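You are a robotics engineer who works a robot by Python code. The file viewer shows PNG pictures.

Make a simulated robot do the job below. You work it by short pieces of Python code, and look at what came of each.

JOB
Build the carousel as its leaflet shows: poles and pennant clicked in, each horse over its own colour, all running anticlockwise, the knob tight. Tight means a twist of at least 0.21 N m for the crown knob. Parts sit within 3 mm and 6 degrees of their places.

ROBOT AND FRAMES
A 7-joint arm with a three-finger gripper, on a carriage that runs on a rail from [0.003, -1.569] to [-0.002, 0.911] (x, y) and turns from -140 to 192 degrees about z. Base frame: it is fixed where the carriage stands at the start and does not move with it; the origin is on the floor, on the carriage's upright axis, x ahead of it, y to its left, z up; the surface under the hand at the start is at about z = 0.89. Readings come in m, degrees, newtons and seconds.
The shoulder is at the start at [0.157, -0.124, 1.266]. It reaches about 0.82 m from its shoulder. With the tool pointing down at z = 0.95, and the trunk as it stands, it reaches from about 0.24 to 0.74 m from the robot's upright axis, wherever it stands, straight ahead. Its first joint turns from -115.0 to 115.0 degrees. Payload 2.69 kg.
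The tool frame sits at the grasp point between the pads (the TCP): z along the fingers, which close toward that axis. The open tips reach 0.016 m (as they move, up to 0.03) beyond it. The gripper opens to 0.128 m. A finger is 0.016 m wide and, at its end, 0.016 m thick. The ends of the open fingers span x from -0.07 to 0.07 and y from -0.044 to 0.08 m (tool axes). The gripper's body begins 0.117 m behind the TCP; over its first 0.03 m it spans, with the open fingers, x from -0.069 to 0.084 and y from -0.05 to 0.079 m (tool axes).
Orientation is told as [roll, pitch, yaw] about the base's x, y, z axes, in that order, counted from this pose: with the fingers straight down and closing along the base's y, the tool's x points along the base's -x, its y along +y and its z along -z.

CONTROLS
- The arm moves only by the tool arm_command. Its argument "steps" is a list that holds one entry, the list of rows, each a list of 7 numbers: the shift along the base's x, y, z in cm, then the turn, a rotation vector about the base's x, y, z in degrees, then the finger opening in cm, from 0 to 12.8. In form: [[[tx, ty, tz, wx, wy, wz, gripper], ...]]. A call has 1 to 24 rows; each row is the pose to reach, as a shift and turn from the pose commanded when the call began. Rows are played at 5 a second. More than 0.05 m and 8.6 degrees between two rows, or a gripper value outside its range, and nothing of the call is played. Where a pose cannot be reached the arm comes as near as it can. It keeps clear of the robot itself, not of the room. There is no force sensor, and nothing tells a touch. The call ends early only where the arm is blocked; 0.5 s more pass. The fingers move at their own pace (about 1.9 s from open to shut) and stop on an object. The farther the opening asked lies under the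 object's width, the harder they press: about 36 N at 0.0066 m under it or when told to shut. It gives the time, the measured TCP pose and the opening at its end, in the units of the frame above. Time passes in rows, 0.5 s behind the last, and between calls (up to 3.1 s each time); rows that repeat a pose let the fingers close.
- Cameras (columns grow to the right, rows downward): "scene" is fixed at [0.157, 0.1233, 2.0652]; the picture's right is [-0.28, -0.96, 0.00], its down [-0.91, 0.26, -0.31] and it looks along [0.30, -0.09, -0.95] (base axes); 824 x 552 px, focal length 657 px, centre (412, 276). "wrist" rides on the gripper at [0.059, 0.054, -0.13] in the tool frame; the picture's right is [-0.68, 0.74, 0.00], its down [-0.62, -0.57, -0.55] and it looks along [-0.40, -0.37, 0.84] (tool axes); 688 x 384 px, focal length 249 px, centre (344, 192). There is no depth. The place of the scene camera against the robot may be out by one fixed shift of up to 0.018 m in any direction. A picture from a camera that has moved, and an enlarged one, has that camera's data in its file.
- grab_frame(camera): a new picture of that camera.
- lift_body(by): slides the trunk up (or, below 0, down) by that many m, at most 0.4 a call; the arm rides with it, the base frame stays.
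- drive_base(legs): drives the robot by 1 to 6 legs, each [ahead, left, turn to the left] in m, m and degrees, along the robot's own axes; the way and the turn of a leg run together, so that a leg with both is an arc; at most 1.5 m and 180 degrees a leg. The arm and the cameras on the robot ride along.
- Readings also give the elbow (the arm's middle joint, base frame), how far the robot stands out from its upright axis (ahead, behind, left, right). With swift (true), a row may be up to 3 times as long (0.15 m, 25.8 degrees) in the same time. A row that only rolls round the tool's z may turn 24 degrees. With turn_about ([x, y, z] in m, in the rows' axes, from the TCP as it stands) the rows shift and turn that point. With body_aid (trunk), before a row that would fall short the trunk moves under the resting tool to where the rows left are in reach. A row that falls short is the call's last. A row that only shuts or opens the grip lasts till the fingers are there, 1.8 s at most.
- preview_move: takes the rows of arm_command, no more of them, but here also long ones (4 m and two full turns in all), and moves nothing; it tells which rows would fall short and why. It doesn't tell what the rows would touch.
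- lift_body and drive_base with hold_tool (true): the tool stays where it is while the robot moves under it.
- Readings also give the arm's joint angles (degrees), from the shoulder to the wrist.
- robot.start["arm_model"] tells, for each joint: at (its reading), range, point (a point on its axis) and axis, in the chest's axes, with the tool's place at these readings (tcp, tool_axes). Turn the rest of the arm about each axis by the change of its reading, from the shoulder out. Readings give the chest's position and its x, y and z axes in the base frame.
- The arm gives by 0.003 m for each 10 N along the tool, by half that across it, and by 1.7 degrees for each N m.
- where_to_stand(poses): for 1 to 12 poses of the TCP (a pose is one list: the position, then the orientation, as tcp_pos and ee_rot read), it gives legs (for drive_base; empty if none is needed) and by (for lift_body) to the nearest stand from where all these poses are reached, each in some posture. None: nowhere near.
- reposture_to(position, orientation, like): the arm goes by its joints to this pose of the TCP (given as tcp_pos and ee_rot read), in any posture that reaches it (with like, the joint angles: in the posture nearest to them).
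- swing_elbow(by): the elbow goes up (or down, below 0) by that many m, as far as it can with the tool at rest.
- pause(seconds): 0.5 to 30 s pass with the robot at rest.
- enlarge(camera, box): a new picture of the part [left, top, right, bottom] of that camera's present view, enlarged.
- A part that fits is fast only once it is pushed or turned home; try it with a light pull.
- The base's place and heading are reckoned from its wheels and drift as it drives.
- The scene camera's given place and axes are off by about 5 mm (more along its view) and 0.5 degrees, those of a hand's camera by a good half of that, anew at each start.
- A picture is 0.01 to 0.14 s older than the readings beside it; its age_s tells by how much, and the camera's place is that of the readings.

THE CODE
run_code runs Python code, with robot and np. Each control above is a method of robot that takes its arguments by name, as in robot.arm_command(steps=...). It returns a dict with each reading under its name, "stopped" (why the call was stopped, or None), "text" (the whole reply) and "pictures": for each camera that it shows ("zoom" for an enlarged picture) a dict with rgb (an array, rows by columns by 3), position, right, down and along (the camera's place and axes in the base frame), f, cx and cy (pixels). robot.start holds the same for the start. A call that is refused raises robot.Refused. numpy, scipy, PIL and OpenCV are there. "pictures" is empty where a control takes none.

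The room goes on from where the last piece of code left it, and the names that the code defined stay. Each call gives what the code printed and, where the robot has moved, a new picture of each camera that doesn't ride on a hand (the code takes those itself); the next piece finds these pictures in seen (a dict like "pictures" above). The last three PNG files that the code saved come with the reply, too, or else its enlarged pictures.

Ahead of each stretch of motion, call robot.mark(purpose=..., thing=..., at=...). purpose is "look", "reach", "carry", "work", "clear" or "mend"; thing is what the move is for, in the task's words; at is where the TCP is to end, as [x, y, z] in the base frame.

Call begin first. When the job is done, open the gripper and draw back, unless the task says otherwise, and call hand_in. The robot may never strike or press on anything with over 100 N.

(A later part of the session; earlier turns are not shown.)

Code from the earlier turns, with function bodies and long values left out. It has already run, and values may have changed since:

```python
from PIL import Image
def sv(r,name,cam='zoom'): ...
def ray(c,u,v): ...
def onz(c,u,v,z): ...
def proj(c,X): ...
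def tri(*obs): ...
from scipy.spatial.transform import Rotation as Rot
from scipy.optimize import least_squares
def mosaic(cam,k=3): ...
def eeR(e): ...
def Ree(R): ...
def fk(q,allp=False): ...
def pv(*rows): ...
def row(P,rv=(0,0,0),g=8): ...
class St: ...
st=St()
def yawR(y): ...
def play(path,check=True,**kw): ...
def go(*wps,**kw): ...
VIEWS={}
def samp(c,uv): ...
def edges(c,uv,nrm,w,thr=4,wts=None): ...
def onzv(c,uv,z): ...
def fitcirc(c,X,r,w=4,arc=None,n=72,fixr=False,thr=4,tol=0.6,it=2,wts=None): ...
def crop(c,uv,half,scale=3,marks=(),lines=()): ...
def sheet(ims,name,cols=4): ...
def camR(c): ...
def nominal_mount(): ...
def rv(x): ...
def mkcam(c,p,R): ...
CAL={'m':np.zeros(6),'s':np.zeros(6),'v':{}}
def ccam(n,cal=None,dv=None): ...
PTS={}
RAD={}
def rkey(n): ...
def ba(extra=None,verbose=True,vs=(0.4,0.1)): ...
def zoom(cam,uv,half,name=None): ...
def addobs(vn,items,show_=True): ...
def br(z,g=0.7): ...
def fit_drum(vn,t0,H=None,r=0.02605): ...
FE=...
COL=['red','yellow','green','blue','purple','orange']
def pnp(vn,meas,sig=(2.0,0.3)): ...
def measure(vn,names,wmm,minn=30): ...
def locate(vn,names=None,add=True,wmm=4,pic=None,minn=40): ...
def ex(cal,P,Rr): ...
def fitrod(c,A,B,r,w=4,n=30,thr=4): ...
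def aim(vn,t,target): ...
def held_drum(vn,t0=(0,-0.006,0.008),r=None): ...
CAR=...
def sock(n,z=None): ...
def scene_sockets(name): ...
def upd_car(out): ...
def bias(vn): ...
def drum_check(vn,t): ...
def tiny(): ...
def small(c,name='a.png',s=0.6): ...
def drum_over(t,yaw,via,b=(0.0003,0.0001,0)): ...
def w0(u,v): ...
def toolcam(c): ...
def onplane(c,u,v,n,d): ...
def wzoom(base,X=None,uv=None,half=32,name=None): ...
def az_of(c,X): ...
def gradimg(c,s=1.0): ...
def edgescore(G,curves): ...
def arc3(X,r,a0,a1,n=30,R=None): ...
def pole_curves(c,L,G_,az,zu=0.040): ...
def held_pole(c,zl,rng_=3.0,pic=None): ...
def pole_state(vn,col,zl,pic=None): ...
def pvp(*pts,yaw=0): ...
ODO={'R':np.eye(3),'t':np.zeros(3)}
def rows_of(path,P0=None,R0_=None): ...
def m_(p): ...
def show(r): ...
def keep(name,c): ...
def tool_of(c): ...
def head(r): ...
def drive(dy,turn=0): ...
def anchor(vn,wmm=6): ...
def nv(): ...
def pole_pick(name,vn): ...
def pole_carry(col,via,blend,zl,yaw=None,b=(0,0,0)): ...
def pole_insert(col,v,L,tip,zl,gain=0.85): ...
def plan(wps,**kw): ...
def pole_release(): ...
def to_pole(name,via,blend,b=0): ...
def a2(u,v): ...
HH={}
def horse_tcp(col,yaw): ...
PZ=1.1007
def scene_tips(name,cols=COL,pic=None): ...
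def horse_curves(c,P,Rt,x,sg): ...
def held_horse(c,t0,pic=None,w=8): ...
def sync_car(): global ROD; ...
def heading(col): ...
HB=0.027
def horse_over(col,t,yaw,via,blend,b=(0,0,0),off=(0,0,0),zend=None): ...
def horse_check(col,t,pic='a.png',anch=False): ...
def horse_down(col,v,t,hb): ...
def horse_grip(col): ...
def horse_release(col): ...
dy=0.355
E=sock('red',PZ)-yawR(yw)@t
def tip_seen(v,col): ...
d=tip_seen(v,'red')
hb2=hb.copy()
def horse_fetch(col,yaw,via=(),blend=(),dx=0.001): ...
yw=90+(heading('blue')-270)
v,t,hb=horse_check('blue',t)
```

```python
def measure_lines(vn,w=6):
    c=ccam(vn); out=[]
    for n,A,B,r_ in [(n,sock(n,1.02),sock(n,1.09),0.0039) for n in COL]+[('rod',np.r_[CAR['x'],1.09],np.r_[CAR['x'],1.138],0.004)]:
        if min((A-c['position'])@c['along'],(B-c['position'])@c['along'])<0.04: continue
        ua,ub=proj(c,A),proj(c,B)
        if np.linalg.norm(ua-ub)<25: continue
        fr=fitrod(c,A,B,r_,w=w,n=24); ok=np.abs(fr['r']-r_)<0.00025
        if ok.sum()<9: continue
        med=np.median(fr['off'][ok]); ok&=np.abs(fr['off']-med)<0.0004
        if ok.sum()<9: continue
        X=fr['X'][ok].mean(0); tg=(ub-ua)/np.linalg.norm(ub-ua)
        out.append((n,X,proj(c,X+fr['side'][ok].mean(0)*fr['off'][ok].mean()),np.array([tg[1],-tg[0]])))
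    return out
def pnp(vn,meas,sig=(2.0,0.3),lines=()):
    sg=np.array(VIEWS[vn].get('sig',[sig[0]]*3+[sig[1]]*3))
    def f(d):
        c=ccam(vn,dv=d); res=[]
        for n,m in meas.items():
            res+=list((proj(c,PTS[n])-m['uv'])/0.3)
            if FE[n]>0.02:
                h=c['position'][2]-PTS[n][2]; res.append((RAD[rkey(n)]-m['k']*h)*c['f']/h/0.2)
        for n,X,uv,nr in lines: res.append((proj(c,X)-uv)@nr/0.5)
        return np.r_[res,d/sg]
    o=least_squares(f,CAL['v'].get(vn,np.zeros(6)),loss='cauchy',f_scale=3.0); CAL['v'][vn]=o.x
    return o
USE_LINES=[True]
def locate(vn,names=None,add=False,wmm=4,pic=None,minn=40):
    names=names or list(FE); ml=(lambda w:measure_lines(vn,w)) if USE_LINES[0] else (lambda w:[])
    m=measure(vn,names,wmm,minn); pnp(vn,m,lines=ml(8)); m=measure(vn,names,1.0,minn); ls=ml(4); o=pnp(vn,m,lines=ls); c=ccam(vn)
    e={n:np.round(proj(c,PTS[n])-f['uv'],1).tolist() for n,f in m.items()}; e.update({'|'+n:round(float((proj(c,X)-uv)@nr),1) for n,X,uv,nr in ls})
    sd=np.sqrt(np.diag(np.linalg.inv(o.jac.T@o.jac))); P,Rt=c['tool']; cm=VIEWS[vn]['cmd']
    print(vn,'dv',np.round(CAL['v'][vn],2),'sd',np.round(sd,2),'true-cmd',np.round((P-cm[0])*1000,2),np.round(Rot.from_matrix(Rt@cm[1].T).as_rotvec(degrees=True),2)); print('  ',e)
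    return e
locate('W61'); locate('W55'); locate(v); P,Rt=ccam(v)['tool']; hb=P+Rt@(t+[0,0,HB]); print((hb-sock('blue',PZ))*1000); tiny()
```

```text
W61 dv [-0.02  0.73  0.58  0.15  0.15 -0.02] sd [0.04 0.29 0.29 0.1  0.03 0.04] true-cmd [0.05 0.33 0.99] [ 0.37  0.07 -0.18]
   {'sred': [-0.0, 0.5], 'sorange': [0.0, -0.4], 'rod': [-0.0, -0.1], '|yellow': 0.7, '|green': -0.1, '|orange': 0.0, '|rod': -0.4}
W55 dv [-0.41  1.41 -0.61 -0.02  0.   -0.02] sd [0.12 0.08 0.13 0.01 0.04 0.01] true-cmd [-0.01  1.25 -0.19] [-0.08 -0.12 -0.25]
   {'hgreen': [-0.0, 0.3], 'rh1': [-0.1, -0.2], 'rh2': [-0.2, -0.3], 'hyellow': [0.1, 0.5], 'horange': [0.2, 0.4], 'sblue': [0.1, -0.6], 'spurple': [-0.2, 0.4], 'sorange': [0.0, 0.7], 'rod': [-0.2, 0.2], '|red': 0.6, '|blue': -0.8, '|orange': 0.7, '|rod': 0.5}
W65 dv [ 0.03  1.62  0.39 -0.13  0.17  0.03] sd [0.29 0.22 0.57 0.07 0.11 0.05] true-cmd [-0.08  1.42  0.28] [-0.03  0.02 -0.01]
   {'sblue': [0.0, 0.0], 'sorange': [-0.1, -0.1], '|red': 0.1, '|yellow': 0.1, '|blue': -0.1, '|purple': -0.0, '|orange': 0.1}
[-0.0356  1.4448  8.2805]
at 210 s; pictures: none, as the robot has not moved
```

```python
v2=horse_down('blue',v,t,hb)
Image.open('b.png').save('d.png')
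horse_release('blue')
st.P=st.P+[0,0.001,0]; ODO['t']=ODO['t']+[0,0.001,0]
t=horse_fetch('green',90,[([0.42,0.12,1.17],72,None)],[0.1])
yw=90+(heading('green')-270); print(yw)
horse_over('green',t,yw,[(st.P+[0,0,0.1],None,None),([0.41,0.13,1.185],40,None),([0.425,0.37,1.185],5,None)],[0.03,0.12,0.06])
v,t,hb=horse_check('green',t)
```

```text
t 211.0 tcp [0.4427 0.3518 1.1095] w 0.0294 err mm [-0.3 -0.7  0.1] deg [ 0.13 -0.18  0.01] q [14.9, -64.8, 21.2, 99.0, -19.4, 70.1, -30.4] chest [-0.0012, 0.1224, 1.2217] 
W66 dv [ 0.24  1.06  0.56 -0.14  0.13 -0.08] sd [0.34 0.34 0.61 0.1  0.16 0.07] true-cmd [0.14 0.65 0.68] [-0.11 -0.01 -0.07]
   {'sblue': [0.0, 0.1], 'sorange': [-0.1, -0.1], '|red': 0.1, '|yellow': -0.0, '|purple': -0.1, '|orange': 0.2}
hole in tool [1.36 6.41 2.01] r 4.623 n 63
hole bottom - tip [  0.22  -0.59 -19.61]
t 213.0 tcp [0.443  0.3514 1.0106] w 0.0294 err mm [ 0.1 -1.4  1.9] deg [ 0.21 -0.23  0.01] q [20.6, -71.6, 33.9, 104.3, -12.8, 48.5, -22.8] chest [-0.0018, 0.1233, 1.2215] 
W67 dv [-0.75  1.94  2.18 -0.1   0.44 -0.05] sd [0.18 0.13 0.53 0.06 0.15 0.07] true-cmd [-0.57  1.51  2.92] [ 0.09  0.26 -0.04]
   {'syellow': [-0.1, 0.2], 'sorange': [-0.1, -0.4], '|yellow': 0.4, '|blue': -0.2, '|orange': 0.4}
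hole in tool [1.39 6.23 2.01] r 4.812 n 36
hole bottom - tip [  -0.6     0.56 -118.03]
bottom above collar mm 2.17 give 2.64
t 213.8 tcp [0.4426 0.3522 1.008 ] w 0.0535 err mm [-0.3 -0.6 -0.7] deg [ 0.3  -0.28  0.01] q [20.7, -71.8, 34.0, 104.5, -12.6, 48.0, -22.6] chest [-0.0014, 0.1234, 1.2213] 
rows 21
t 218.4 tcp [ 0.4275 -0.2015  1.0152] w 0.0535 err mm [ 0.6 -0.6  0.2] deg [ 0.1  -0.1  -0.38] q [72.1, -43.6, 31.9, 106.5, -12.5, 48.4, -131.2] chest [-0.0017, 0.1244, 1.2214] 
W68 dv [-0.48 -0.14 -0.43  0.    0.12 -0.03] sd [0.06 0.06 0.07 0.02 0.03 0.01] true-cmd [ 0.28 -0.11  0.  ] [ 0.08  0.03 -0.41]
   {'block': [-0.0, 0.0], 'hgreen': [-0.0, 0.2], 'rh0': [-0.1, 0.1], 'rh1': [0.2, 0.2], 'kn1': [-0.1, -0.2], 'kf1': [-0.1, -0.2], 'horange': [0.1, -0.2], 'sred': [0.1, -0.1]}
hole seen off [-0.05 -0.04  0.  ] 72
t 221.4 tcp [ 0.4261 -0.2018  0.9506] w 0.0291 err mm [-0.5 -1.   0.7] deg [ 0.2  -0.   -0.38] q [72.7, -44.3, 41.2, 108.5, -8.7, 35.2, -127.5] chest [-0.0018, 0.1243, 1.2214] 
W69 dv [ 0.15  0.04 -0.22  0.02 -0.01 -0.04] sd [0.18 0.71 1.01 0.27 0.22 0.16] true-cmd [ 0.19 -0.12  0.21] [ 0.16 -0.03 -0.38]
   {'block': [-0.0, -0.0], 'rh1': [0.0, 0.0]}
peg in tool [1.0234 6.3603 4.1985]
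hole in tool [0.65 6.01 4.2 ] r 4.671 n 72
0.9123786284384892
rows 22
t 226.3 tcp [0.5141 0.3956 1.1395] w 0.0291 err mm [-0.6 -0.3 -0.4] deg [-0.1  -0.1  -0.09] q [2.5, -46.1, 30.2, 76.2, -25.7, 87.5, 17.1] chest [-0.0005, 0.1229, 1.2211] 
W70 dv [-1.55  0.04 -0.8   0.01  0.07  0.01] sd [0.09 0.1  0.22 0.01 0.02 0.01] true-cmd [-1.46 -0.71 -1.07] [-0.09  0.03 -0.09]
   {'block': [-0.1, 0.2], 'rh0': [0.1, -0.0], 'rh1': [0.0, 0.0], 'rh2': [-0.1, -0.0], 'rh4': [0.2, -0.2], 'rh5': [0.1, -0.2], 'ht0': [-0.1, -0.0], 'ht1': [-0.1, 0.0], 'ht2': [-0.2, 0.0], 'kn1': [0.0, 0.0], 'kn2': [-0.0, -0.1], 'kn3': [-0.0, -0.1], 'kf1': [0.0, 0.0], 'hyellow': [0.0, 0.1], 'horange': [0.1, 0.2], 'sgreen': [-0.2, -0.2], 'spurple': [-1.2, -0.1], '|red': 0.4, '|green': 0.3, '|blue': 0.1, '|purple': 0.1, '|orange': 0.3}
hole in tool [0.57 6.   4.2 ] r 4.655 n 62
hole bottom - tip [-1.39 -0.76  6.92]
at 226 s; pictures: scene, b.png, c.png, a.png
```

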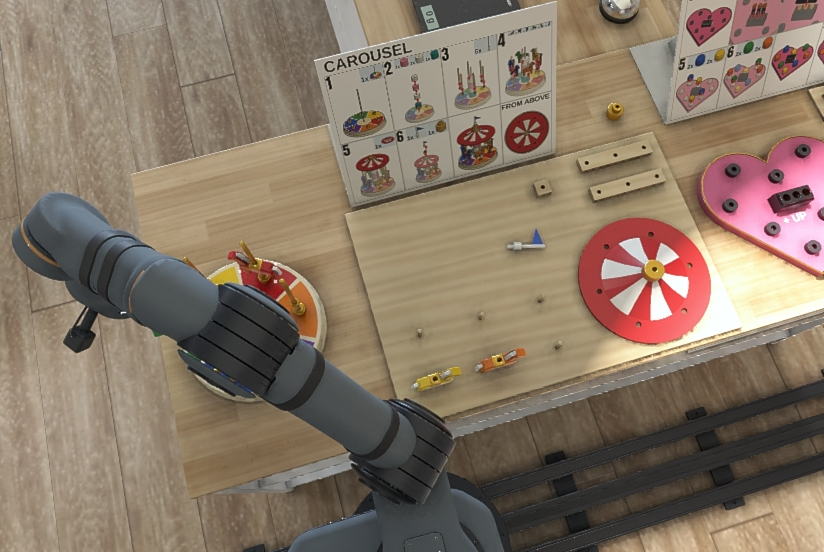

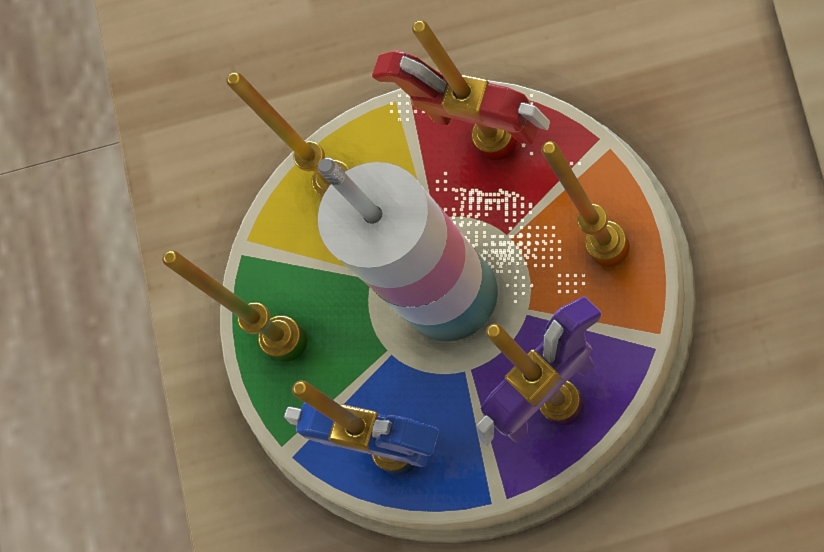

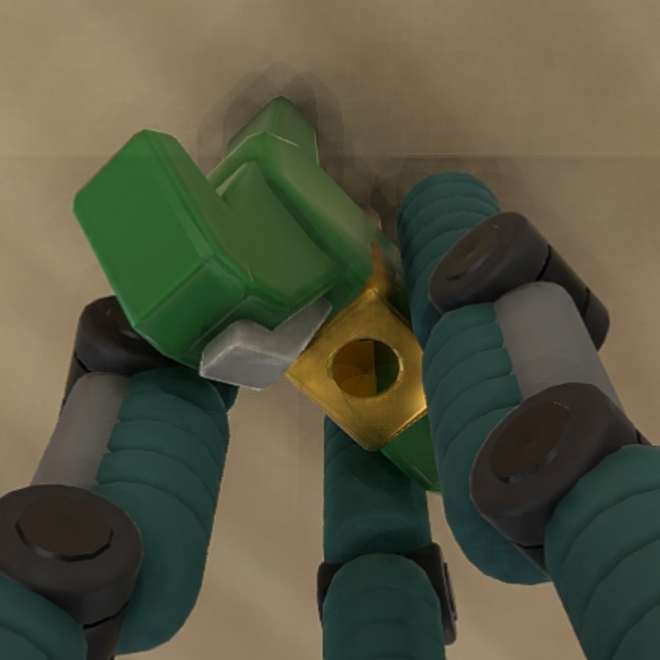

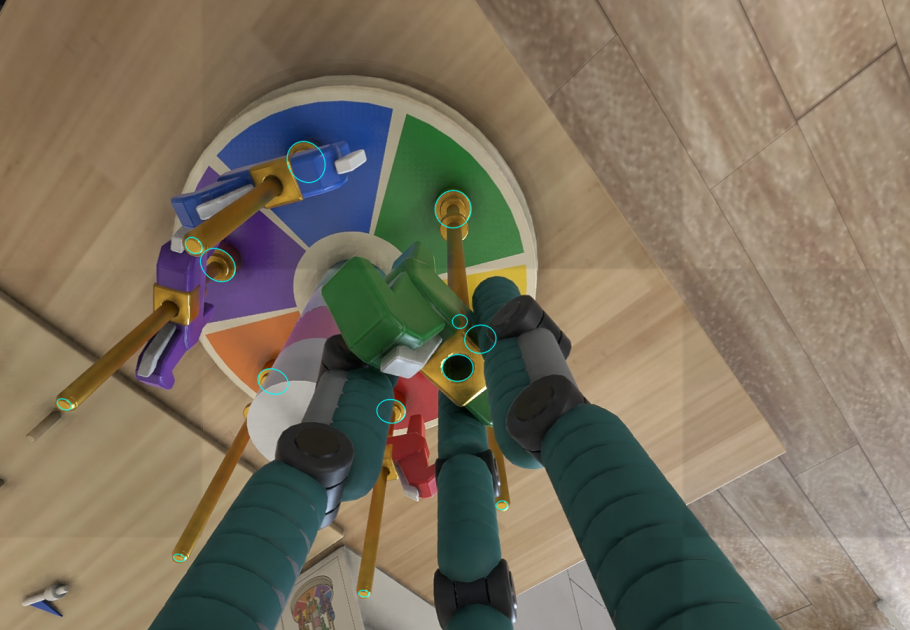

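```python
for n in('purple','blue','red','green'): FE.pop('s'+n,None)
v2=horse_down('green',v,t,hb)
horse_release('green')
t=horse_fetch('yellow',90,[([0.425,0.36,1.18],20,None),([0.36,0.15,1.17],70,None)],[0.05,0.08])
yw=90+(heading('yellow')-270); print(yw)
horse_over('yellow',t,yw,[(st.P+[0,0,0.1],None,None),([0.50,0.13,1.185],10,None),([0.605,0.24,1.185],-40,None)],[0.03,0.08,0.06],b=(-0.0005,0,-0.0005))
v,t,hb=horse_check('yellow',t)
```

```text
t 227.6 tcp [0.5167 0.3962 1.1136] w 0.0291 err mm [ 0.9 -0.3  0.6] deg [ 0.4  -0.09 -0.09] q [4.2, -48.1, 32.2, 79.4, -22.9, 80.6, 19.9] chest [-0.0004, 0.1229, 1.2211] 
W71 dv [-0.92 -0.05 -0.28 -0.03 -0.   -0.04] sd [0.09 0.19 0.29 0.02 0.02 0.01] true-cmd [-0.65 -0.31 -0.19] [ 0.25 -0.08 -0.16]
   {'block': [0.0, 0.1], 'rh0': [-0.0, -0.0], 'rh1': [-0.1, -0.0], 'rh2': [0.0, -0.1], 'rh4': [0.1, -0.1], 'rh5': [0.1, -0.1], 'ht1': [-0.2, 0.0], 'ht2': [-0.1, 0.1], 'kn1': [-0.1, -0.1], 'kn2': [0.1, -0.1], 'kn3': [0.1, -0.1], 'kf1': [0.0, -0.0], 'hyellow': [0.1, 0.2], 'horange': [0.0, 0.2], '|red': 0.2, '|blue': -0.3, '|purple': -0.1, '|orange': 0.0}
hole in tool [0.58 6.   4.2 ] r 4.658 n 64
hole bottom - tip [  0.66   0.47 -19.08]
t 229.7 tcp [0.5155 0.396  1.0139] w 0.0291 err mm [-0.  -0.3  1.6] deg [ 0.4  -0.19 -0.09] q [8.3, -53.3, 41.8, 87.2, -15.8, 59.2, 28.0] chest [-0.0005, 0.1227, 1.2211] 
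W72 dv [-0.9   1.12 -0.14 -0.02 -0.01 -0.01] sd [0.15 0.67 0.85 0.06 0.05 0.02] true-cmd [-0.8   0.79  0.63] [ 0.28 -0.09 -0.14]
   {'block': [-0.0, -0.0], 'rh0': [0.0, 0.0], 'rh1': [-0.1, -0.1], 'rh2': [0.1, 0.0], '|blue': -0.1, '|purple': 0.2}
hole in tool [0.6  5.97 4.2 ] r 4.681 n 43
hole bottom - tip [   0.17    1.33 -118.96]
bottom above collar mm 1.24 give 1.7
t 230.7 tcp [0.5154 0.3961 1.0138] w 0.0538 err mm [-0.1 -0.2  1.5] deg [ 0.4  -0.19 -0.09] q [8.3, -53.3, 41.8, 87.2, -15.8, 59.2, 28.0] chest [-0.0005, 0.1228, 1.2211] 
rows 20
t 235.0 tcp [0.3366 0.0296 1.0155] w 0.0538 err mm [0.2 0.8 0.5] deg [ 0.3  -0.   -0.18] q [74.4, -88.3, 14.4, 139.2, -7.1, 30.7, -84.6] chest [-0.0004, 0.1237, 1.2196] 
W73 dv [-0.44  0.19  1.07 -0.2   0.04  0.  ] sd [0.25 0.24 0.19 0.15 0.19 0.03] true-cmd [-0.27  1.03  0.87] [ 0.05  0.1  -0.14]
   {'hyellow': [0.1, -0.0], 'horange': [-0.0, 0.0], 'sorange': [-0.1, -0.0]}
hole seen off [ 0.03 -0.01  0.  ] 72
t 237.8 tcp [0.3373 0.0281 0.9483] w 0.0291 err mm [ 0.7  0.1 -0.7] deg [ 0.3  -0.   -0.18] q [82.3, -95.8, 30.6, 136.5, -2.3, 15.0, -81.7] chest [-0.0006, 0.1237, 1.2196] 
W74 dv [0. 0. 0. 0. 0. 0.] sd [2.  2.  2.  0.3 0.3 0.3] true-cmd [ 0.35  0.23 -0.05] [ 0.29  0.03 -0.17]
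   {}
peg in tool [0.439  6.9627 3.0824]
hole in tool [1.01 6.22 3.08] r 4.655 n 72
-59.08762137156151
rows 24
t 243.0 tcp [0.5879 0.3536 1.139 ] w 0.0291 err mm [-0.3 -0.4 -0.3] deg [-0.14  0.03 -0.09] q [15.2, -51.5, 46.1, 46.3, -33.8, 106.3, 61.8] chest [-0.0008, 0.1228, 1.2207] 
W75 dv [-1.82  1.25 -0.11 -0.04  0.12 -0.06] sd [0.15 0.1  0.6  0.04 0.04 0.01] true-cmd [-2.23  1.17 -0.39] [-0.14  0.13 -0.25]
   {'block': [-0.0, 0.2], 'rh0': [-0.1, -0.1], 'rh4': [-0.0, -0.1], 'rh5': [-0.0, -0.2], 'kn1': [-0.0, 0.1], 'kn2': [0.1, 0.1], 'kn3': [-0.0, 0.0], 'kf1': [-0.0, 0.1], 'horange': [0.1, 0.1], 'syellow': [-0.7, -0.3], '|yellow': 0.4, '|green': 0.2, '|blue': 0.2, '|purple': 0.3, '|orange': 0.1}
hole in tool [1.02 6.25 3.08] r 4.613 n 65
hole bottom - tip [-1.75  1.1   8.09]
at 243 s; pictures: scene, b.png, c.png, a.png
```

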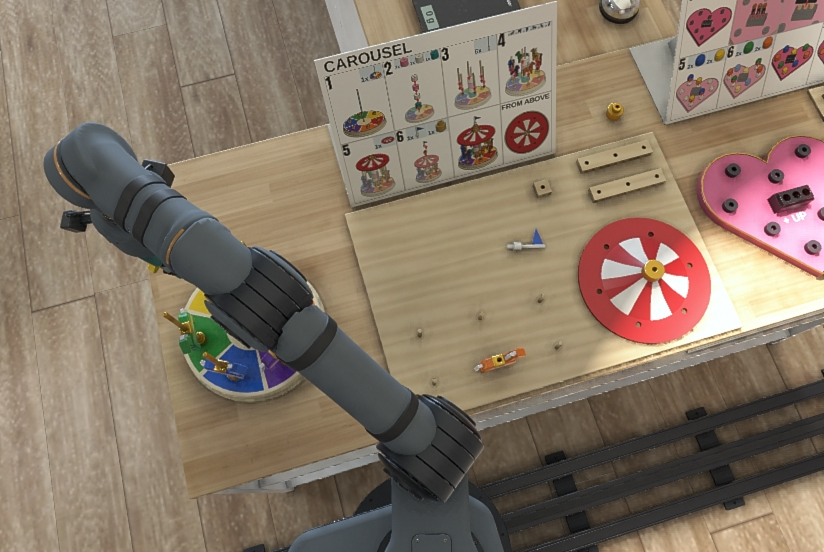

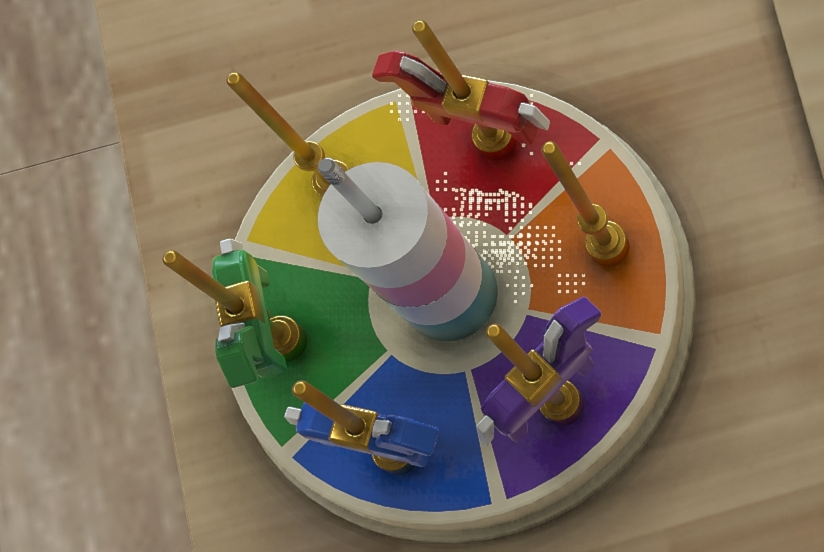

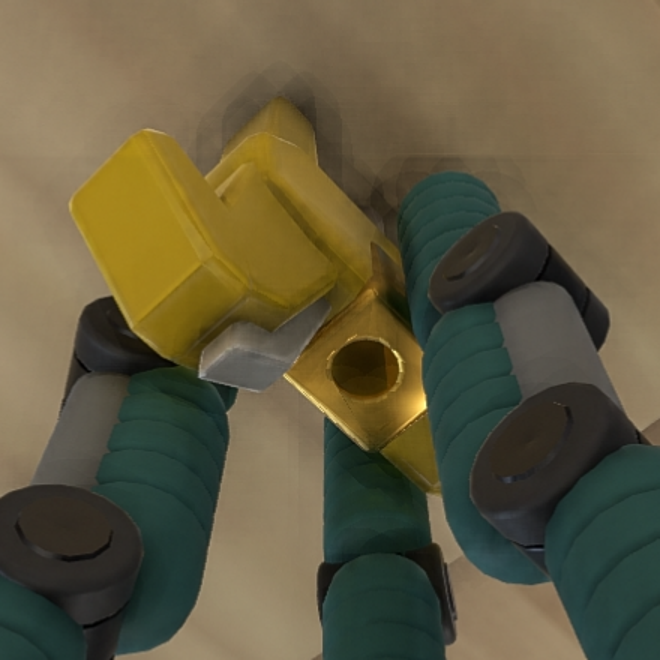

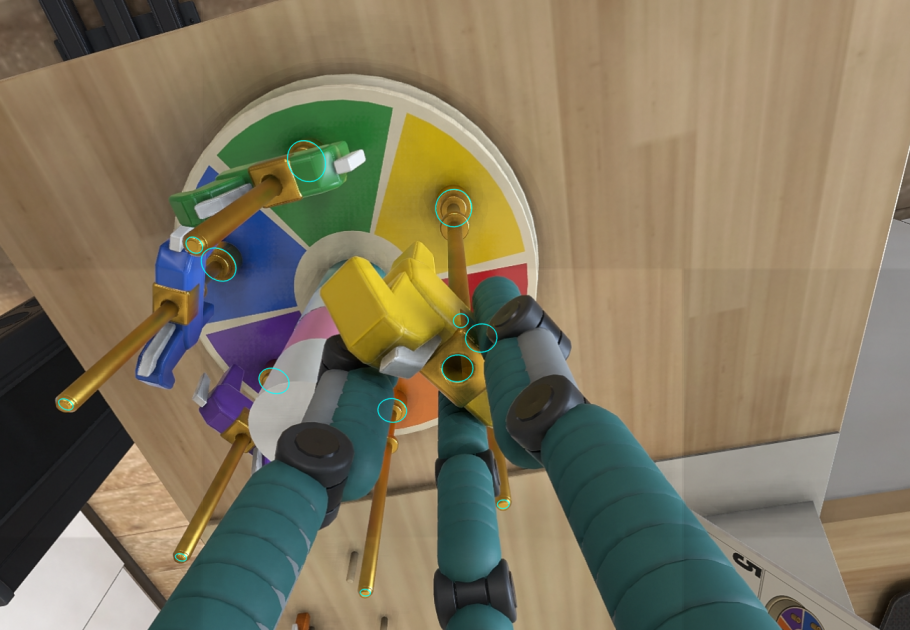

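```python
FE.pop('syellow',None)
v2=horse_down('yellow',v,t,hb)
horse_release('yellow')
t=horse_fetch('orange',-90,[([0.60,0.24,1.18],None,None),([0.47,0.08,1.17],-75,None)],[0.05,0.08])
yw=-90+(heading('orange')-270); print(yw)
horse_over('orange',t,yw,[(st.P+[0,0,0.1],None,None),([0.47,0.12,1.185],-10,None)],[0.03,0.08],b=(-0.0008,0.0005,-0.0003))
v,t,hb=horse_check('orange',t)
```

```text
t 244.3 tcp [0.5896 0.3533 1.1114] w 0.0291 err mm [-0.1  0.2  0.2] deg [-0.14  0.03 -0.09] q [18.8, -55.7, 48.7, 48.1, -31.1, 100.3, 65.1] chest [-0.0008, 0.1229, 1.2207] 
W76 dv [-1.52  0.86  0.63 -0.01 -0.02 -0.04] sd [0.14 0.11 0.57 0.04 0.03 0.01] true-cmd [-1.58  0.89  0.57] [-0.09  0.05 -0.22]
   {'block': [-0.2, 0.0], 'knob': [0.1, 0.2], 'rh0': [-0.1, -0.1], 'rh4': [-0.1, 0.0], 'rh5': [-0.1, -0.0], 'kn1': [0.1, -0.2], 'kn2': [0.0, -0.1], 'kn3': [0.0, 0.0], 'kf1': [-0.0, -0.1], 'horange': [0.1, 0.1], '|yellow': -0.0, '|green': -0.0, '|blue': 0.0, '|purple': 0.1, '|orange': 0.0}
hole in tool [1.01 6.25 3.08] r 4.617 n 67
hole bottom - tip [  0.43  -0.09 -19.03]
t 246.4 tcp [0.5894 0.3526 1.011 ] w 0.0291 err mm [-0.1 -0.6  0.5] deg [-0.14  0.03 -0.09] q [29.0, -67.5, 60.5, 48.7, -24.4, 84.2, 73.2] chest [-0.0013, 0.1219, 1.2231] 
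W77 dv [-0.77  0.13  0.   -0.   -0.01  0.  ] sd [0.43 1.97 2.   0.3  0.3  0.3 ] true-cmd [-0.66 -0.69  0.19] [-0.07  0.03 -0.15]
   {'|yellow': -0.0}
hole in tool [0.98 6.22 3.08] r 4.649 n 37
hole bottom - tip [   1.14   -1.65 -120.1 ]
bottom above collar mm 0.1 give 0.59
t 247.1 tcp [0.5894 0.3526 1.0109] w 0.0535 err mm [-0.1 -0.6  0.4] deg [-0.14  0.03 -0.09] q [29.1, -67.6, 60.5, 48.7, -24.4, 84.1, 73.3] chest [-0.0012, 0.122, 1.2231] 
rows 20
t 251.6 tcp [ 0.3249 -0.0873  1.0145] w 0.0535 err mm [ 1.  -1.2 -0.5] deg [-0.1   0.1  -0.28] q [96.7, -86.3, 21.6, 127.8, -9.3, 35.6, 70.7] chest [-0.0019, 0.1218, 1.2244] 
W78 dv [-0.86  1.65 -0.05 -0.02 -0.01  0.02] sd [0.12 0.11 0.24 0.02 0.05 0.01] true-cmd [-0.91  0.63 -0.33] [-0.07  0.12 -0.21]
   {'hub': [0.1, 0.1], 'rh0': [-0.1, 0.0], 'rh1': [-0.0, -0.1], 'rh2': [-0.1, -0.1], 'ht0': [-0.1, -0.1], 'ht1': [-0.0, -0.0], 'ht2': [0.2, 0.1], 'horange': [0.1, -0.0]}
hole seen off [-0.01  0.01  0.  ] 59
t 254.5 tcp [ 0.3253 -0.0876  0.9504] w 0.0293 err mm [ 0.7 -1.   0.2] deg [-0.1   0.1  -0.28] q [94.0, -83.5, 32.1, 131.8, -5.0, 18.7, 75.1] chest [0.0, 0.1224, 1.2198] 
W79 dv [-1.67  1.62 -0.38  0.01  0.03  0.01] sd [0.17 0.32 0.28 0.03 0.05 0.03] true-cmd [-1.31  0.89 -0.03] [-0.06  0.12 -0.19]
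   {'hub': [0.0, -0.0], 'rh0': [-0.1, 0.0], 'rh1': [-0.0, 0.0], 'rh2': [0.0, -0.0], 'ht1': [-0.0, 0.0]}
peg in tool [-1.3568  6.9984  4.2881]
hole in tool [-1.98  6.13  4.29] r 4.646 n 56
0.9123786284384892
rows 19
t 258.8 tcp [0.5153 0.2145 1.1419] w 0.0293 err mm [-0.4 -0.8  1.6] deg [ 0.2  -0.3  -0.09] q [42.4, -72.9, 26.6, 81.6, -24.5, 84.9, 5.0] chest [-0.0007, 0.1243, 1.2192] 
W80 dv [-0.8   0.65 -1.24 -0.04  0.09 -0.  ] sd [0.1  0.07 0.17 0.01 0.03 0.01] true-cmd [-0.5  -0.15 -0.57] [ 0.14 -0.12 -0.15]
   {'rh0': [-0.2, 0.0], 'rh1': [-0.1, 0.1], 'rh2': [0.0, 0.1], 'rh4': [0.2, -0.2], 'rh5': [-0.0, -0.1], 'ht0': [0.0, -0.1], 'ht1': [-0.0, -0.1], 'ht2': [-0.0, 0.1], 'kn1': [-0.0, 0.2], 'kn2': [0.1, 0.2], 'kn3': [0.0, 0.1], 'sorange': [-0.2, -0.2], 'rod': [-0.1, 0.1], '|red': 0.3, '|yellow': 0.4, '|purple': -0.3, '|orange': 0.3, '|rod': -0.1}
hole in tool [-1.97  6.12  4.29] r 4.657 n 61
hole bottom - tip [ 0.38 -0.59  7.75]
at 259 s; pictures: scene, b.png, c.png, a.png
```

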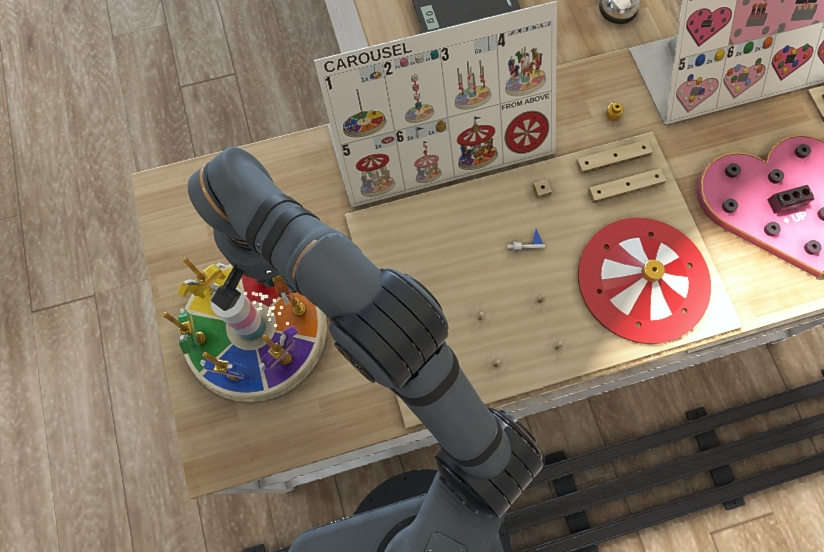

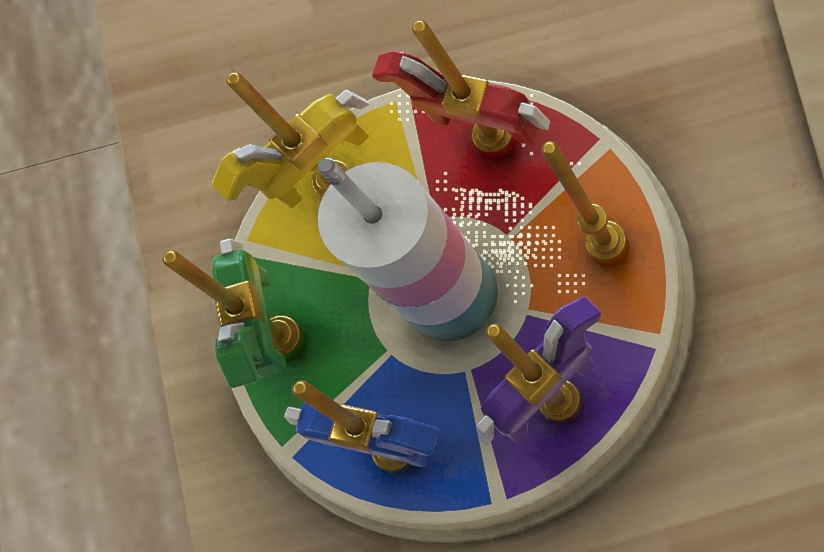

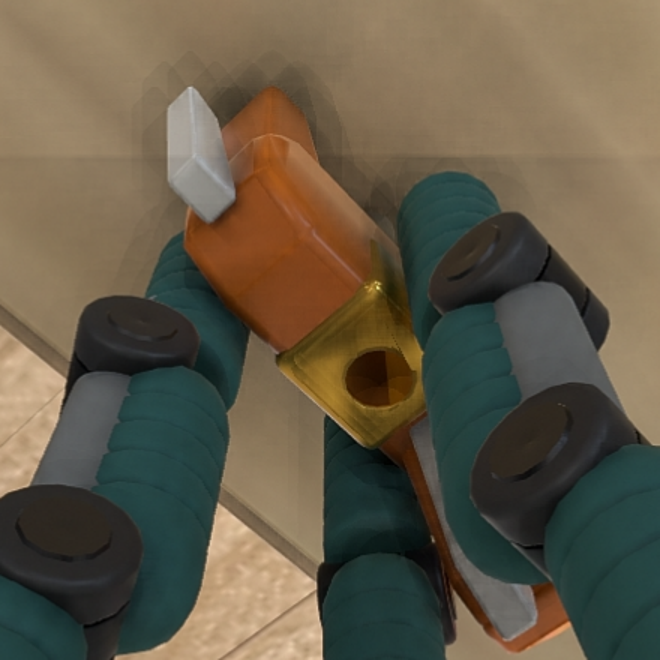

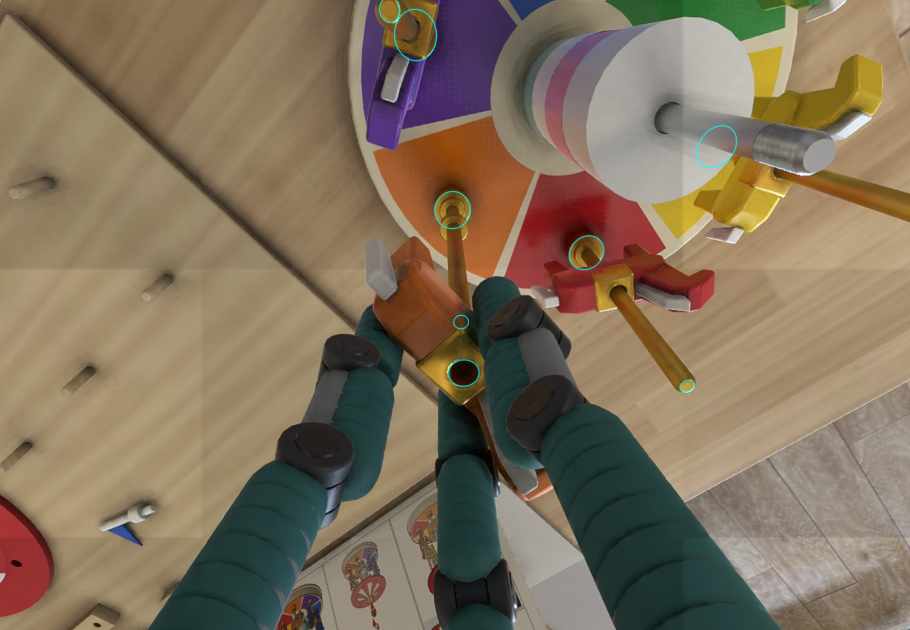

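```python
FE.pop('sorange',None)
v2=horse_down('orange',v,t,hb)
horse_release('orange')
Hb=PTS['hub']; print(Hb,[np.round(PTS['rh%d'%i],4) for i in range(6)])
ims=[]
for vn in('W2','W15','W12'):
    c=ccam(vn); f=fitcirc(c,Hb,0.016,w=4); print(vn,f['X'],f['r'],f['n'])
    ls=[proj(c,arc3(Hb-[0,0,d],f['r'],0,360,60)) for d in(0,0.01,0.02)]
    ims.append(crop(c,proj(c,Hb-[0,0,0.012]),110,2.2,lines=ls))
sheet(ims,'a.png',3)
RA=np.angle(np.mean([complex(*(PTS['rh%d'%i]-Hb)[:2])**6 for i in range(6)]))/6; print('roof hole azimuth',np.degrees(RA),'poles',np.degrees(CAR['a']))
```

```text
t 260.3 tcp [0.5152 0.2148 1.1129] w 0.0293 err mm [-0.2 -1.   0.4] deg [ 0.2  -0.3  -0.09] q [44.3, -75.2, 28.9, 84.6, -22.1, 78.3, 7.9] chest [-0.0006, 0.1244, 1.2192] 
W81 dv [-1.15  0.45 -0.97 -0.07  0.09 -0.07] sd [0.11 0.08 0.15 0.01 0.03 0.01] true-cmd [-1.04  0.05 -0.67] [ 0.12 -0.13 -0.23]
   {'hub': [-0.0, 0.1], 'rh0': [-0.2, 0.0], 'rh1': [-0.1, 0.2], 'rh2': [-0.1, 0.0], 'rh4': [0.2, -0.1], 'rh5': [-0.1, -0.1], 'ht0': [-0.0, -0.2], 'ht1': [-0.1, -0.1], 'ht2': [-0.0, 0.0], 'kn1': [-0.0, 0.2], 'kn2': [0.2, 0.1], 'kn3': [0.1, -0.0], 'rod': [-0.1, 0.1], '|red': 0.4, '|yellow': 0.4, '|purple': -0.4, '|rod': -0.1}
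hole in tool [-1.98  6.14  4.29] r 4.659 n 58
hole bottom - tip [ -0.47   0.12 -20.1 ]
t 262.6 tcp [0.5147 0.215  1.0117] w 0.0293 err mm [-0.9 -0.7 -0.1] deg [ 0.2  -0.3  -0.09] q [51.0, -82.4, 40.6, 89.1, -15.6, 58.4, 14.9] chest [-0.0007, 0.1243, 1.2193] 
W82 dv [-1.23  0.18 -0.56 -0.04  0.1  -0.08] sd [0.13 0.08 0.35 0.03 0.04 0.01] true-cmd [-1.19 -0.05 -0.51] [ 0.14 -0.09 -0.25]
   {'rh0': [0.0, 0.1], 'rh1': [-0.1, 0.0], 'rh2': [0.1, -0.1], 'ht1': [-0.5, -0.2], 'ht2': [0.2, 0.1], 'kn1': [0.1, 0.1], 'kn2': [0.0, 0.0], 'kn3': [0.1, -0.1], '|red': 0.1, '|orange': -0.1}
hole in tool [-2.01  6.09  4.29] r 4.704 n 40
hole bottom - tip [  -0.37   -0.09 -120.64]
bottom above collar mm -0.44 give 0.06
t 263.3 tcp [0.5148 0.2151 1.0116] w 0.0539 err mm [-0.8 -0.6 -0.2] deg [ 0.2  -0.3  -0.09] q [51.0, -82.4, 40.7, 89.1, -15.6, 58.4, 14.9] chest [-0.0007, 0.1244, 1.2193] 
[ 0.4059 -0.4019  0.9551] [array([ 0.4056, -0.312 ,  0.903 ]), array([ 0.4837, -0.3568,  0.903 ]), array([ 0.4839, -0.4469,  0.903 ]), array([ 0.406, -0.492,  0.903]), array([ 0.328 , -0.4471,  0.903 ]), array([ 0.3278, -0.3571,  0.903 ])]
W2 [ 0.406  -0.4016  0.9551] 0.017846617790430373 58
W15 [ 0.4059 -0.4017  0.9551] 0.01784054712992025 49
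W12 [ 0.4057 -0.4019  0.9551] 0.01764715358798017 52
roof hole azimuth -29.883979075872755 poles -29.08762137156151
at 263 s; pictures: scene, b.png, a.png
```

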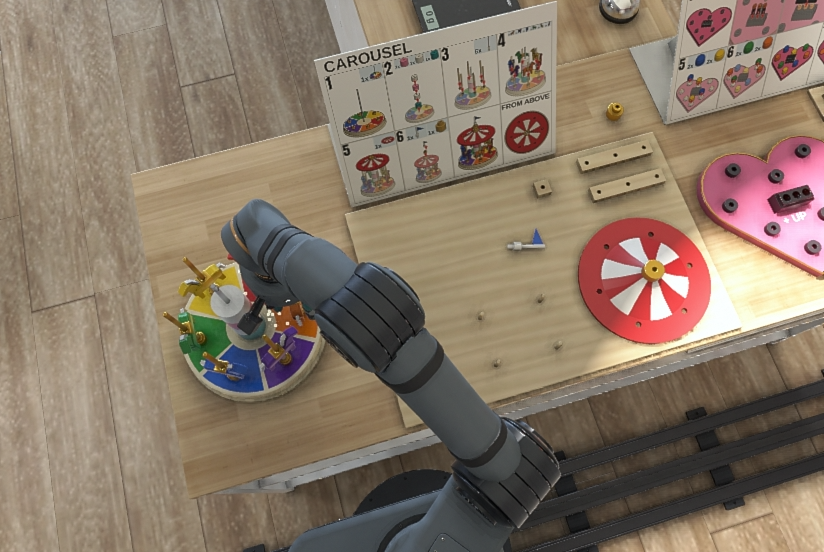

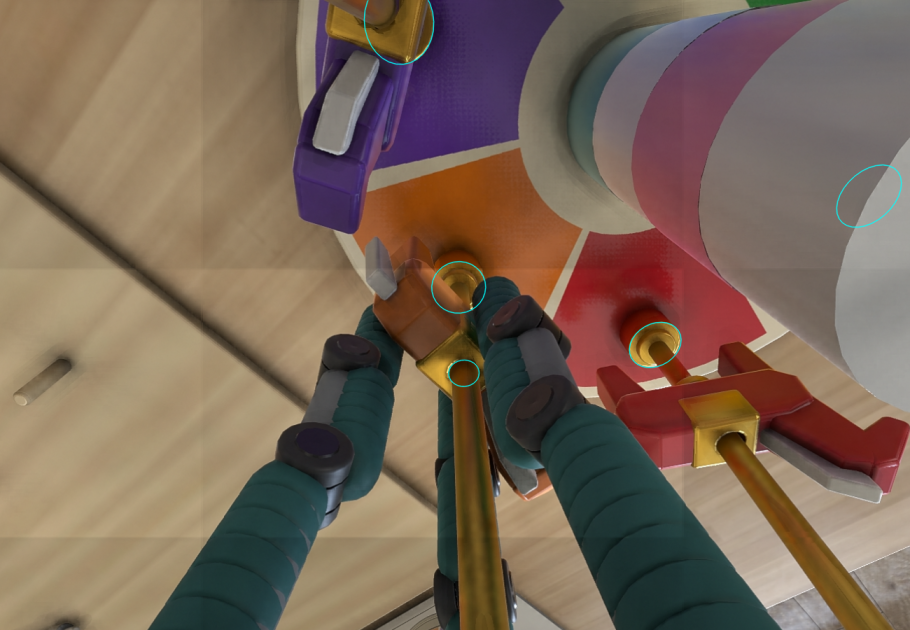

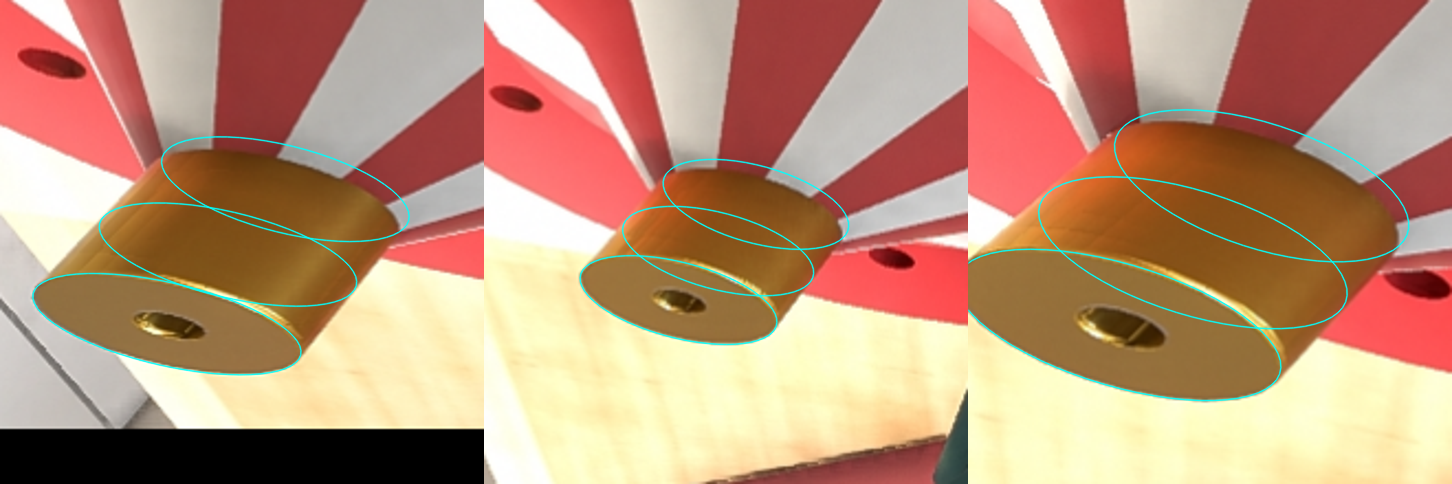

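```python
st.P=st.P+[-0.0008,0.0003,-0.0003]; ODO['t']=ODO['t']+[-0.0009,0.0005,0]
robot.mark(purpose='reach',thing='roof',at=[Hb[0],Hb[1],0.9715])
go(([st.P[0],st.P[1],1.17],None,None),([Hb[0],Hb[1],1.07],0,5.6),([Hb[0],Hb[1],1.015],None,None),blend=[0.025,0.04],dec=4)
v=nv(); keep(v,mosaic('wrist',3)); locate(v); small(VIEWS[v])
def horse_model(O,hd):
    R_=rv([0,0,hd]); L=lambda a,b,n=14:O+np.linspace(a,b,n)/1000@R_.T
    return [L([-12,9,-.5],[-12,-9,-.5]),L([8,9,-.5],[8,-9,-.5]),L([-22,8.8,-1.5],[8,8.8,-1.5],24),L([-22,-8.8,-1.5],[8,-8.8,-1.5],24),
            L([-38,2.8,-5.7],[-31,2.8,-4]),L([-38,-2.8,-5.7],[-31,-2.8,-4]),L([15.3,2.8,24],[23.9,2.8,31]),L([15.3,-2.8,24],[23.9,-2.8,31]),L([8,2.8,2],[15.3,2.8,24]),L([8,-2.8,2],[15.3,-2.8,24]),L([31,6.8,25.4],[42.8,6.8,12.6]),L([31,-6.8,25.4],[42.8,-6.8,12.6])]
def check_horses(cam='scene',pic='b.png',vn=None,cols=COL):
    ims=[]
    for n in cols:
        O=sock(n,1.0078)
        if cam=='scene': zoom('scene',proj(ccam('S1'),O)/3,46,'Sh'); c=ccam('Sh')
        else: c=ccam(vn)
        G=gradimg(c,1.0); A=np.arange(-12,12.1,0.25); Z=np.arange(-4,8.1,0.5)
        sc=np.array([[edgescore(G,[proj(c,x) for x in horse_model(O+[0,0,z/1000],heading(n)+a)]) for z in Z] for a in A]); i,j=np.unravel_index(sc.argmax(),sc.shape)
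        print(n,'heading error deg',A[i],'dz mm',Z[j],'score',round(sc.max(),2),round(np.median(sc),2))
        ims.append(crop(c,proj(c,O),190,1.1,lines=[proj(c,x) for x in horse_model(O+[0,0,Z[j]/1000],heading(n)+A[i])]))
    sheet(ims,pic,3)
check_horses(); scene_tips('St')
```

```text
t 268.1 tcp [ 0.4055 -0.4025  1.0152] w 0.0558 err mm [-0.4 -0.6  0.2] deg [0.2  0.   0.02] q [76.5, -26.3, 55.5, 58.1, -22.2, 78.7, -72.5] chest [-0.0014, 0.1228, 1.2223] 
W83 dv [-0.65  0.02 -0.22  0.04  0.02 -0.07] sd [0.07 0.06 0.1  0.03 0.03 0.01] true-cmd [-0.55 -0.33  0.06] [ 0.2   0.03 -0.08]
   {'block': [-0.0, 0.1], 'hub': [-0.2, -0.1], 'rh0': [0.2, -0.0], 'rh4': [0.2, 0.1], 'rh5': [-0.0, -0.1], 'ht0': [0.2, 0.1], 'ht2': [0.0, 0.2], 'kn2': [-0.3, -0.0], 'kn3': [-0.1, -0.1]}
red heading error deg -0.5 dz mm -2.5 score 3.86 2.5
yellow heading error deg 0.0 dz mm -0.5 score 3.48 2.24
green heading error deg -3.0 dz mm -4.0 score 3.24 2.14
blue heading error deg -0.25 dz mm -3.5 score 4.31 2.52
purple heading error deg -0.5 dz mm -1.0 score 3.79 2.32
orange heading error deg -1.0 dz mm -3.0 score 3.9 2.44
red [0.3  0.11 0.  ] 2.74 57 side -0.03 [ 0.33 -0.94  0.  ]
yellow [0.35 0.25 0.  ] 2.76 57 side -0.13 [ 0.49 -0.87  0.  ]
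green [0.24 0.27 0.  ] 2.72 55 side -0.18 [ 0.63 -0.77  0.  ]
blue [0.07 0.23 0.  ] 2.74 66 side -0.2 [ 0.66 -0.75  0.  ]
purple [0.08 0.18 0.  ] 2.73 72 side -0.17 [ 0.48 -0.88  0.  ]
orange [0.15 0.05 0.  ] 2.74 62 side -0.07 [ 0.28 -0.96  0.  ]
at 268 s; pictures: scene, a.png, b.png
```

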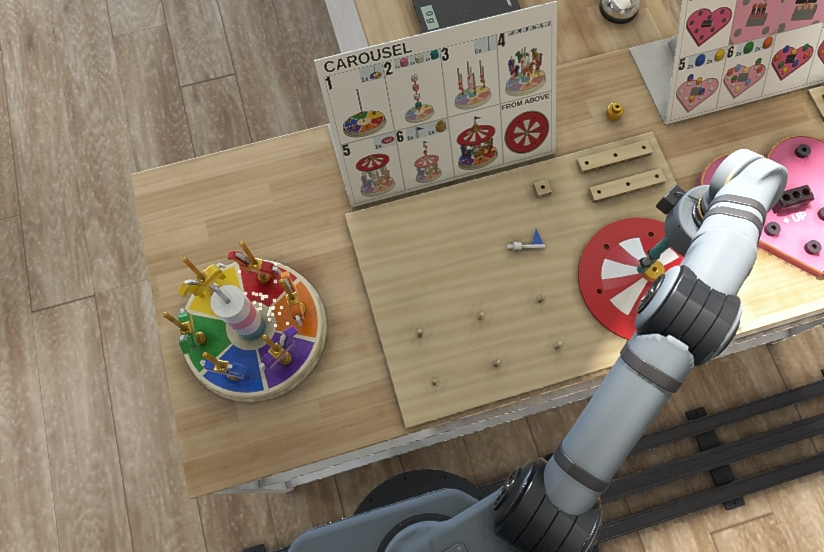

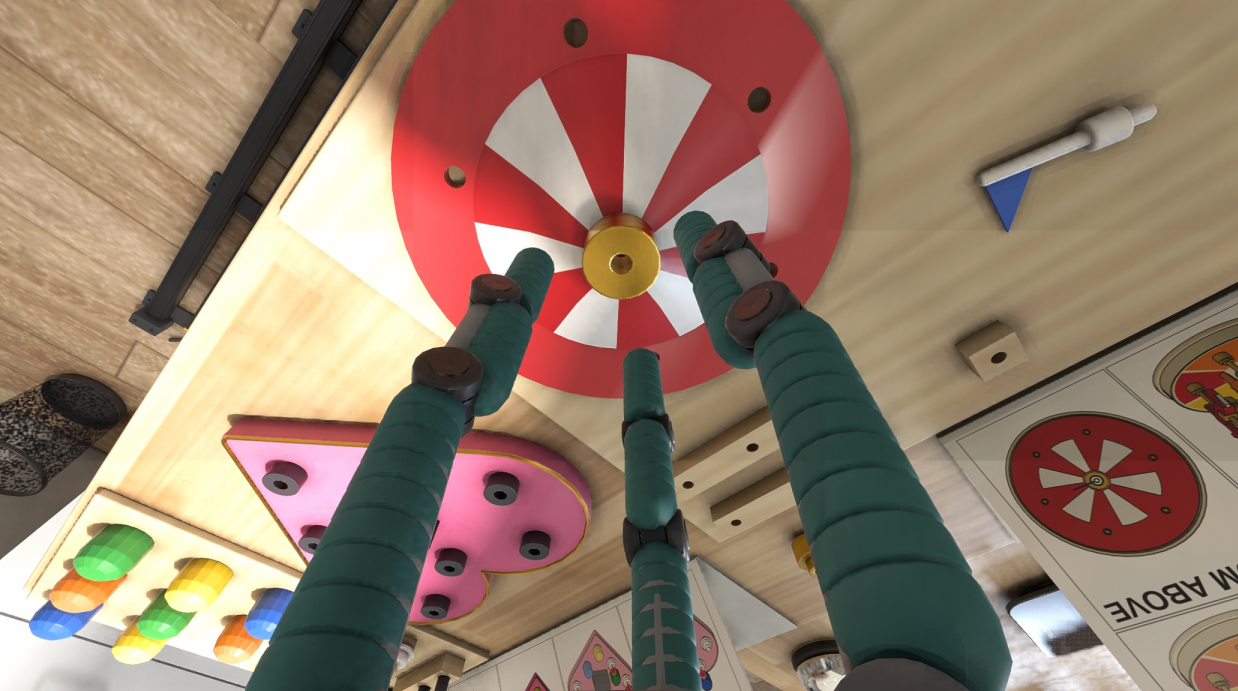

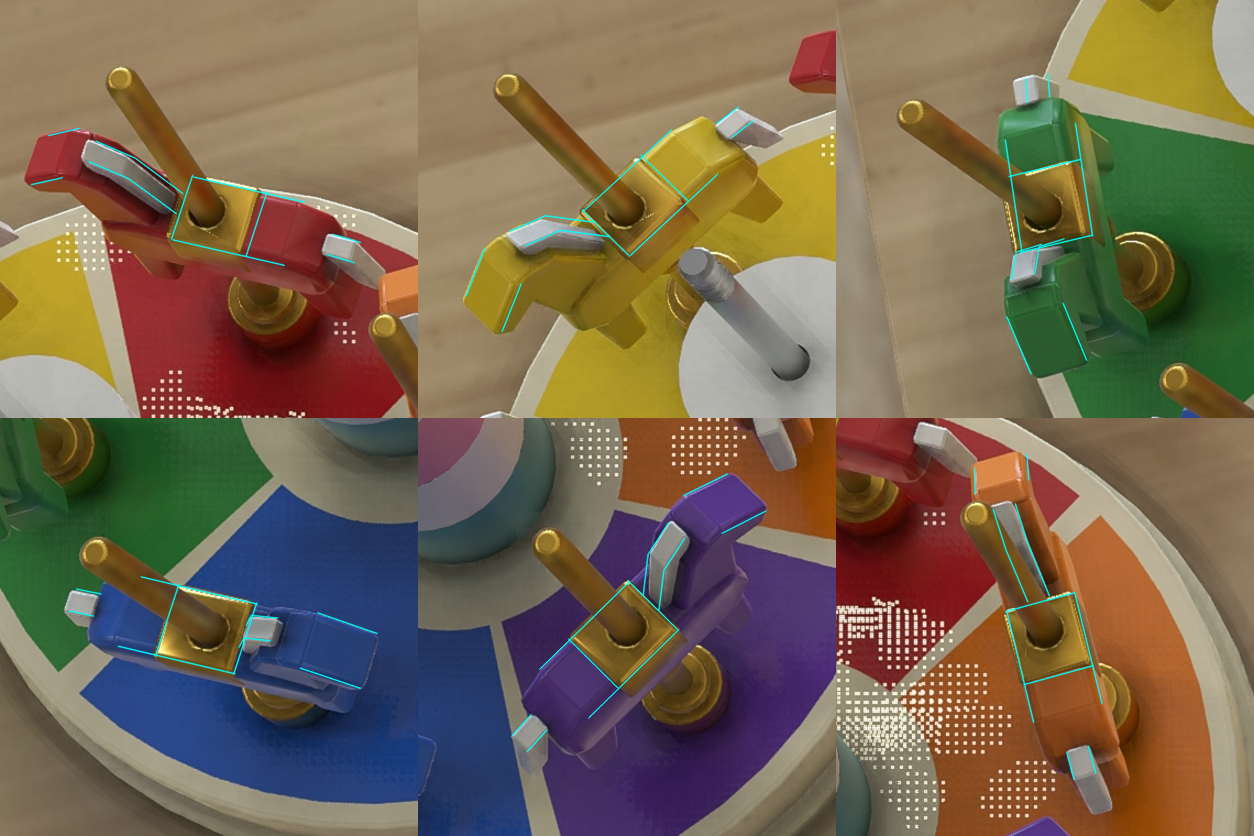

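```python
Pn=np.r_[Hb[:2],0.972]-bias(v)*0.7
p=plan([(Pn+[0,0,0.02],None,None),(Pn,None,5.2)],vmax=0.015,blend=0.015); p.append((p[-1][0],p[-1][1],2.7))
r=play(p)
v=nv(); keep(v,mosaic('wrist',3)); locate(v); small(VIEWS[v])
ROOF=['hub']+['rh%d'%i for i in range(6)]; RL={n:PTS[n]-Hb for n in ROOF}
for n in ROOF: FE.pop(n)
P,Rt=ccam(v)['tool']; RT0=(Rt.T@(Hb-P),Rt.T.copy()); print(RT0[0]*1000)
```

```text
t 270.8 tcp [ 0.4063 -0.4031  0.9728] w 0.0336 err mm [ 0.  -1.4  0.8] deg [ 0.   -0.3   0.02] q [79.7, -30.5, 60.0, 59.2, -19.5, 71.3, -69.1] chest [-0.0014, 0.1227, 1.2224] 
W84 dv [-0.83  0.15 -0.54  0.01 -0.04 -0.05] sd [0.04 0.04 0.07 0.02 0.03 0.01] true-cmd [-1.05 -0.3  -0.06] [ 0.04 -0.22 -0.14]
   {'block': [0.0, 0.2], 'hub': [-0.6, -0.1], 'rh0': [0.3, 0.1], 'rh1': [-0.2, -0.0], 'rh4': [0.1, -0.3], 'rh5': [0.1, -0.3], 'ht0': [0.2, 0.2], 'ht1': [0.4, 0.3], 'ht2': [0.2, 0.2], 'kn3': [-0.1, -0.1], 'kf1': [-0.7, 0.0]}
[-0.5985  0.0661 16.8148]
at 271 s; pictures: scene, a.png
```

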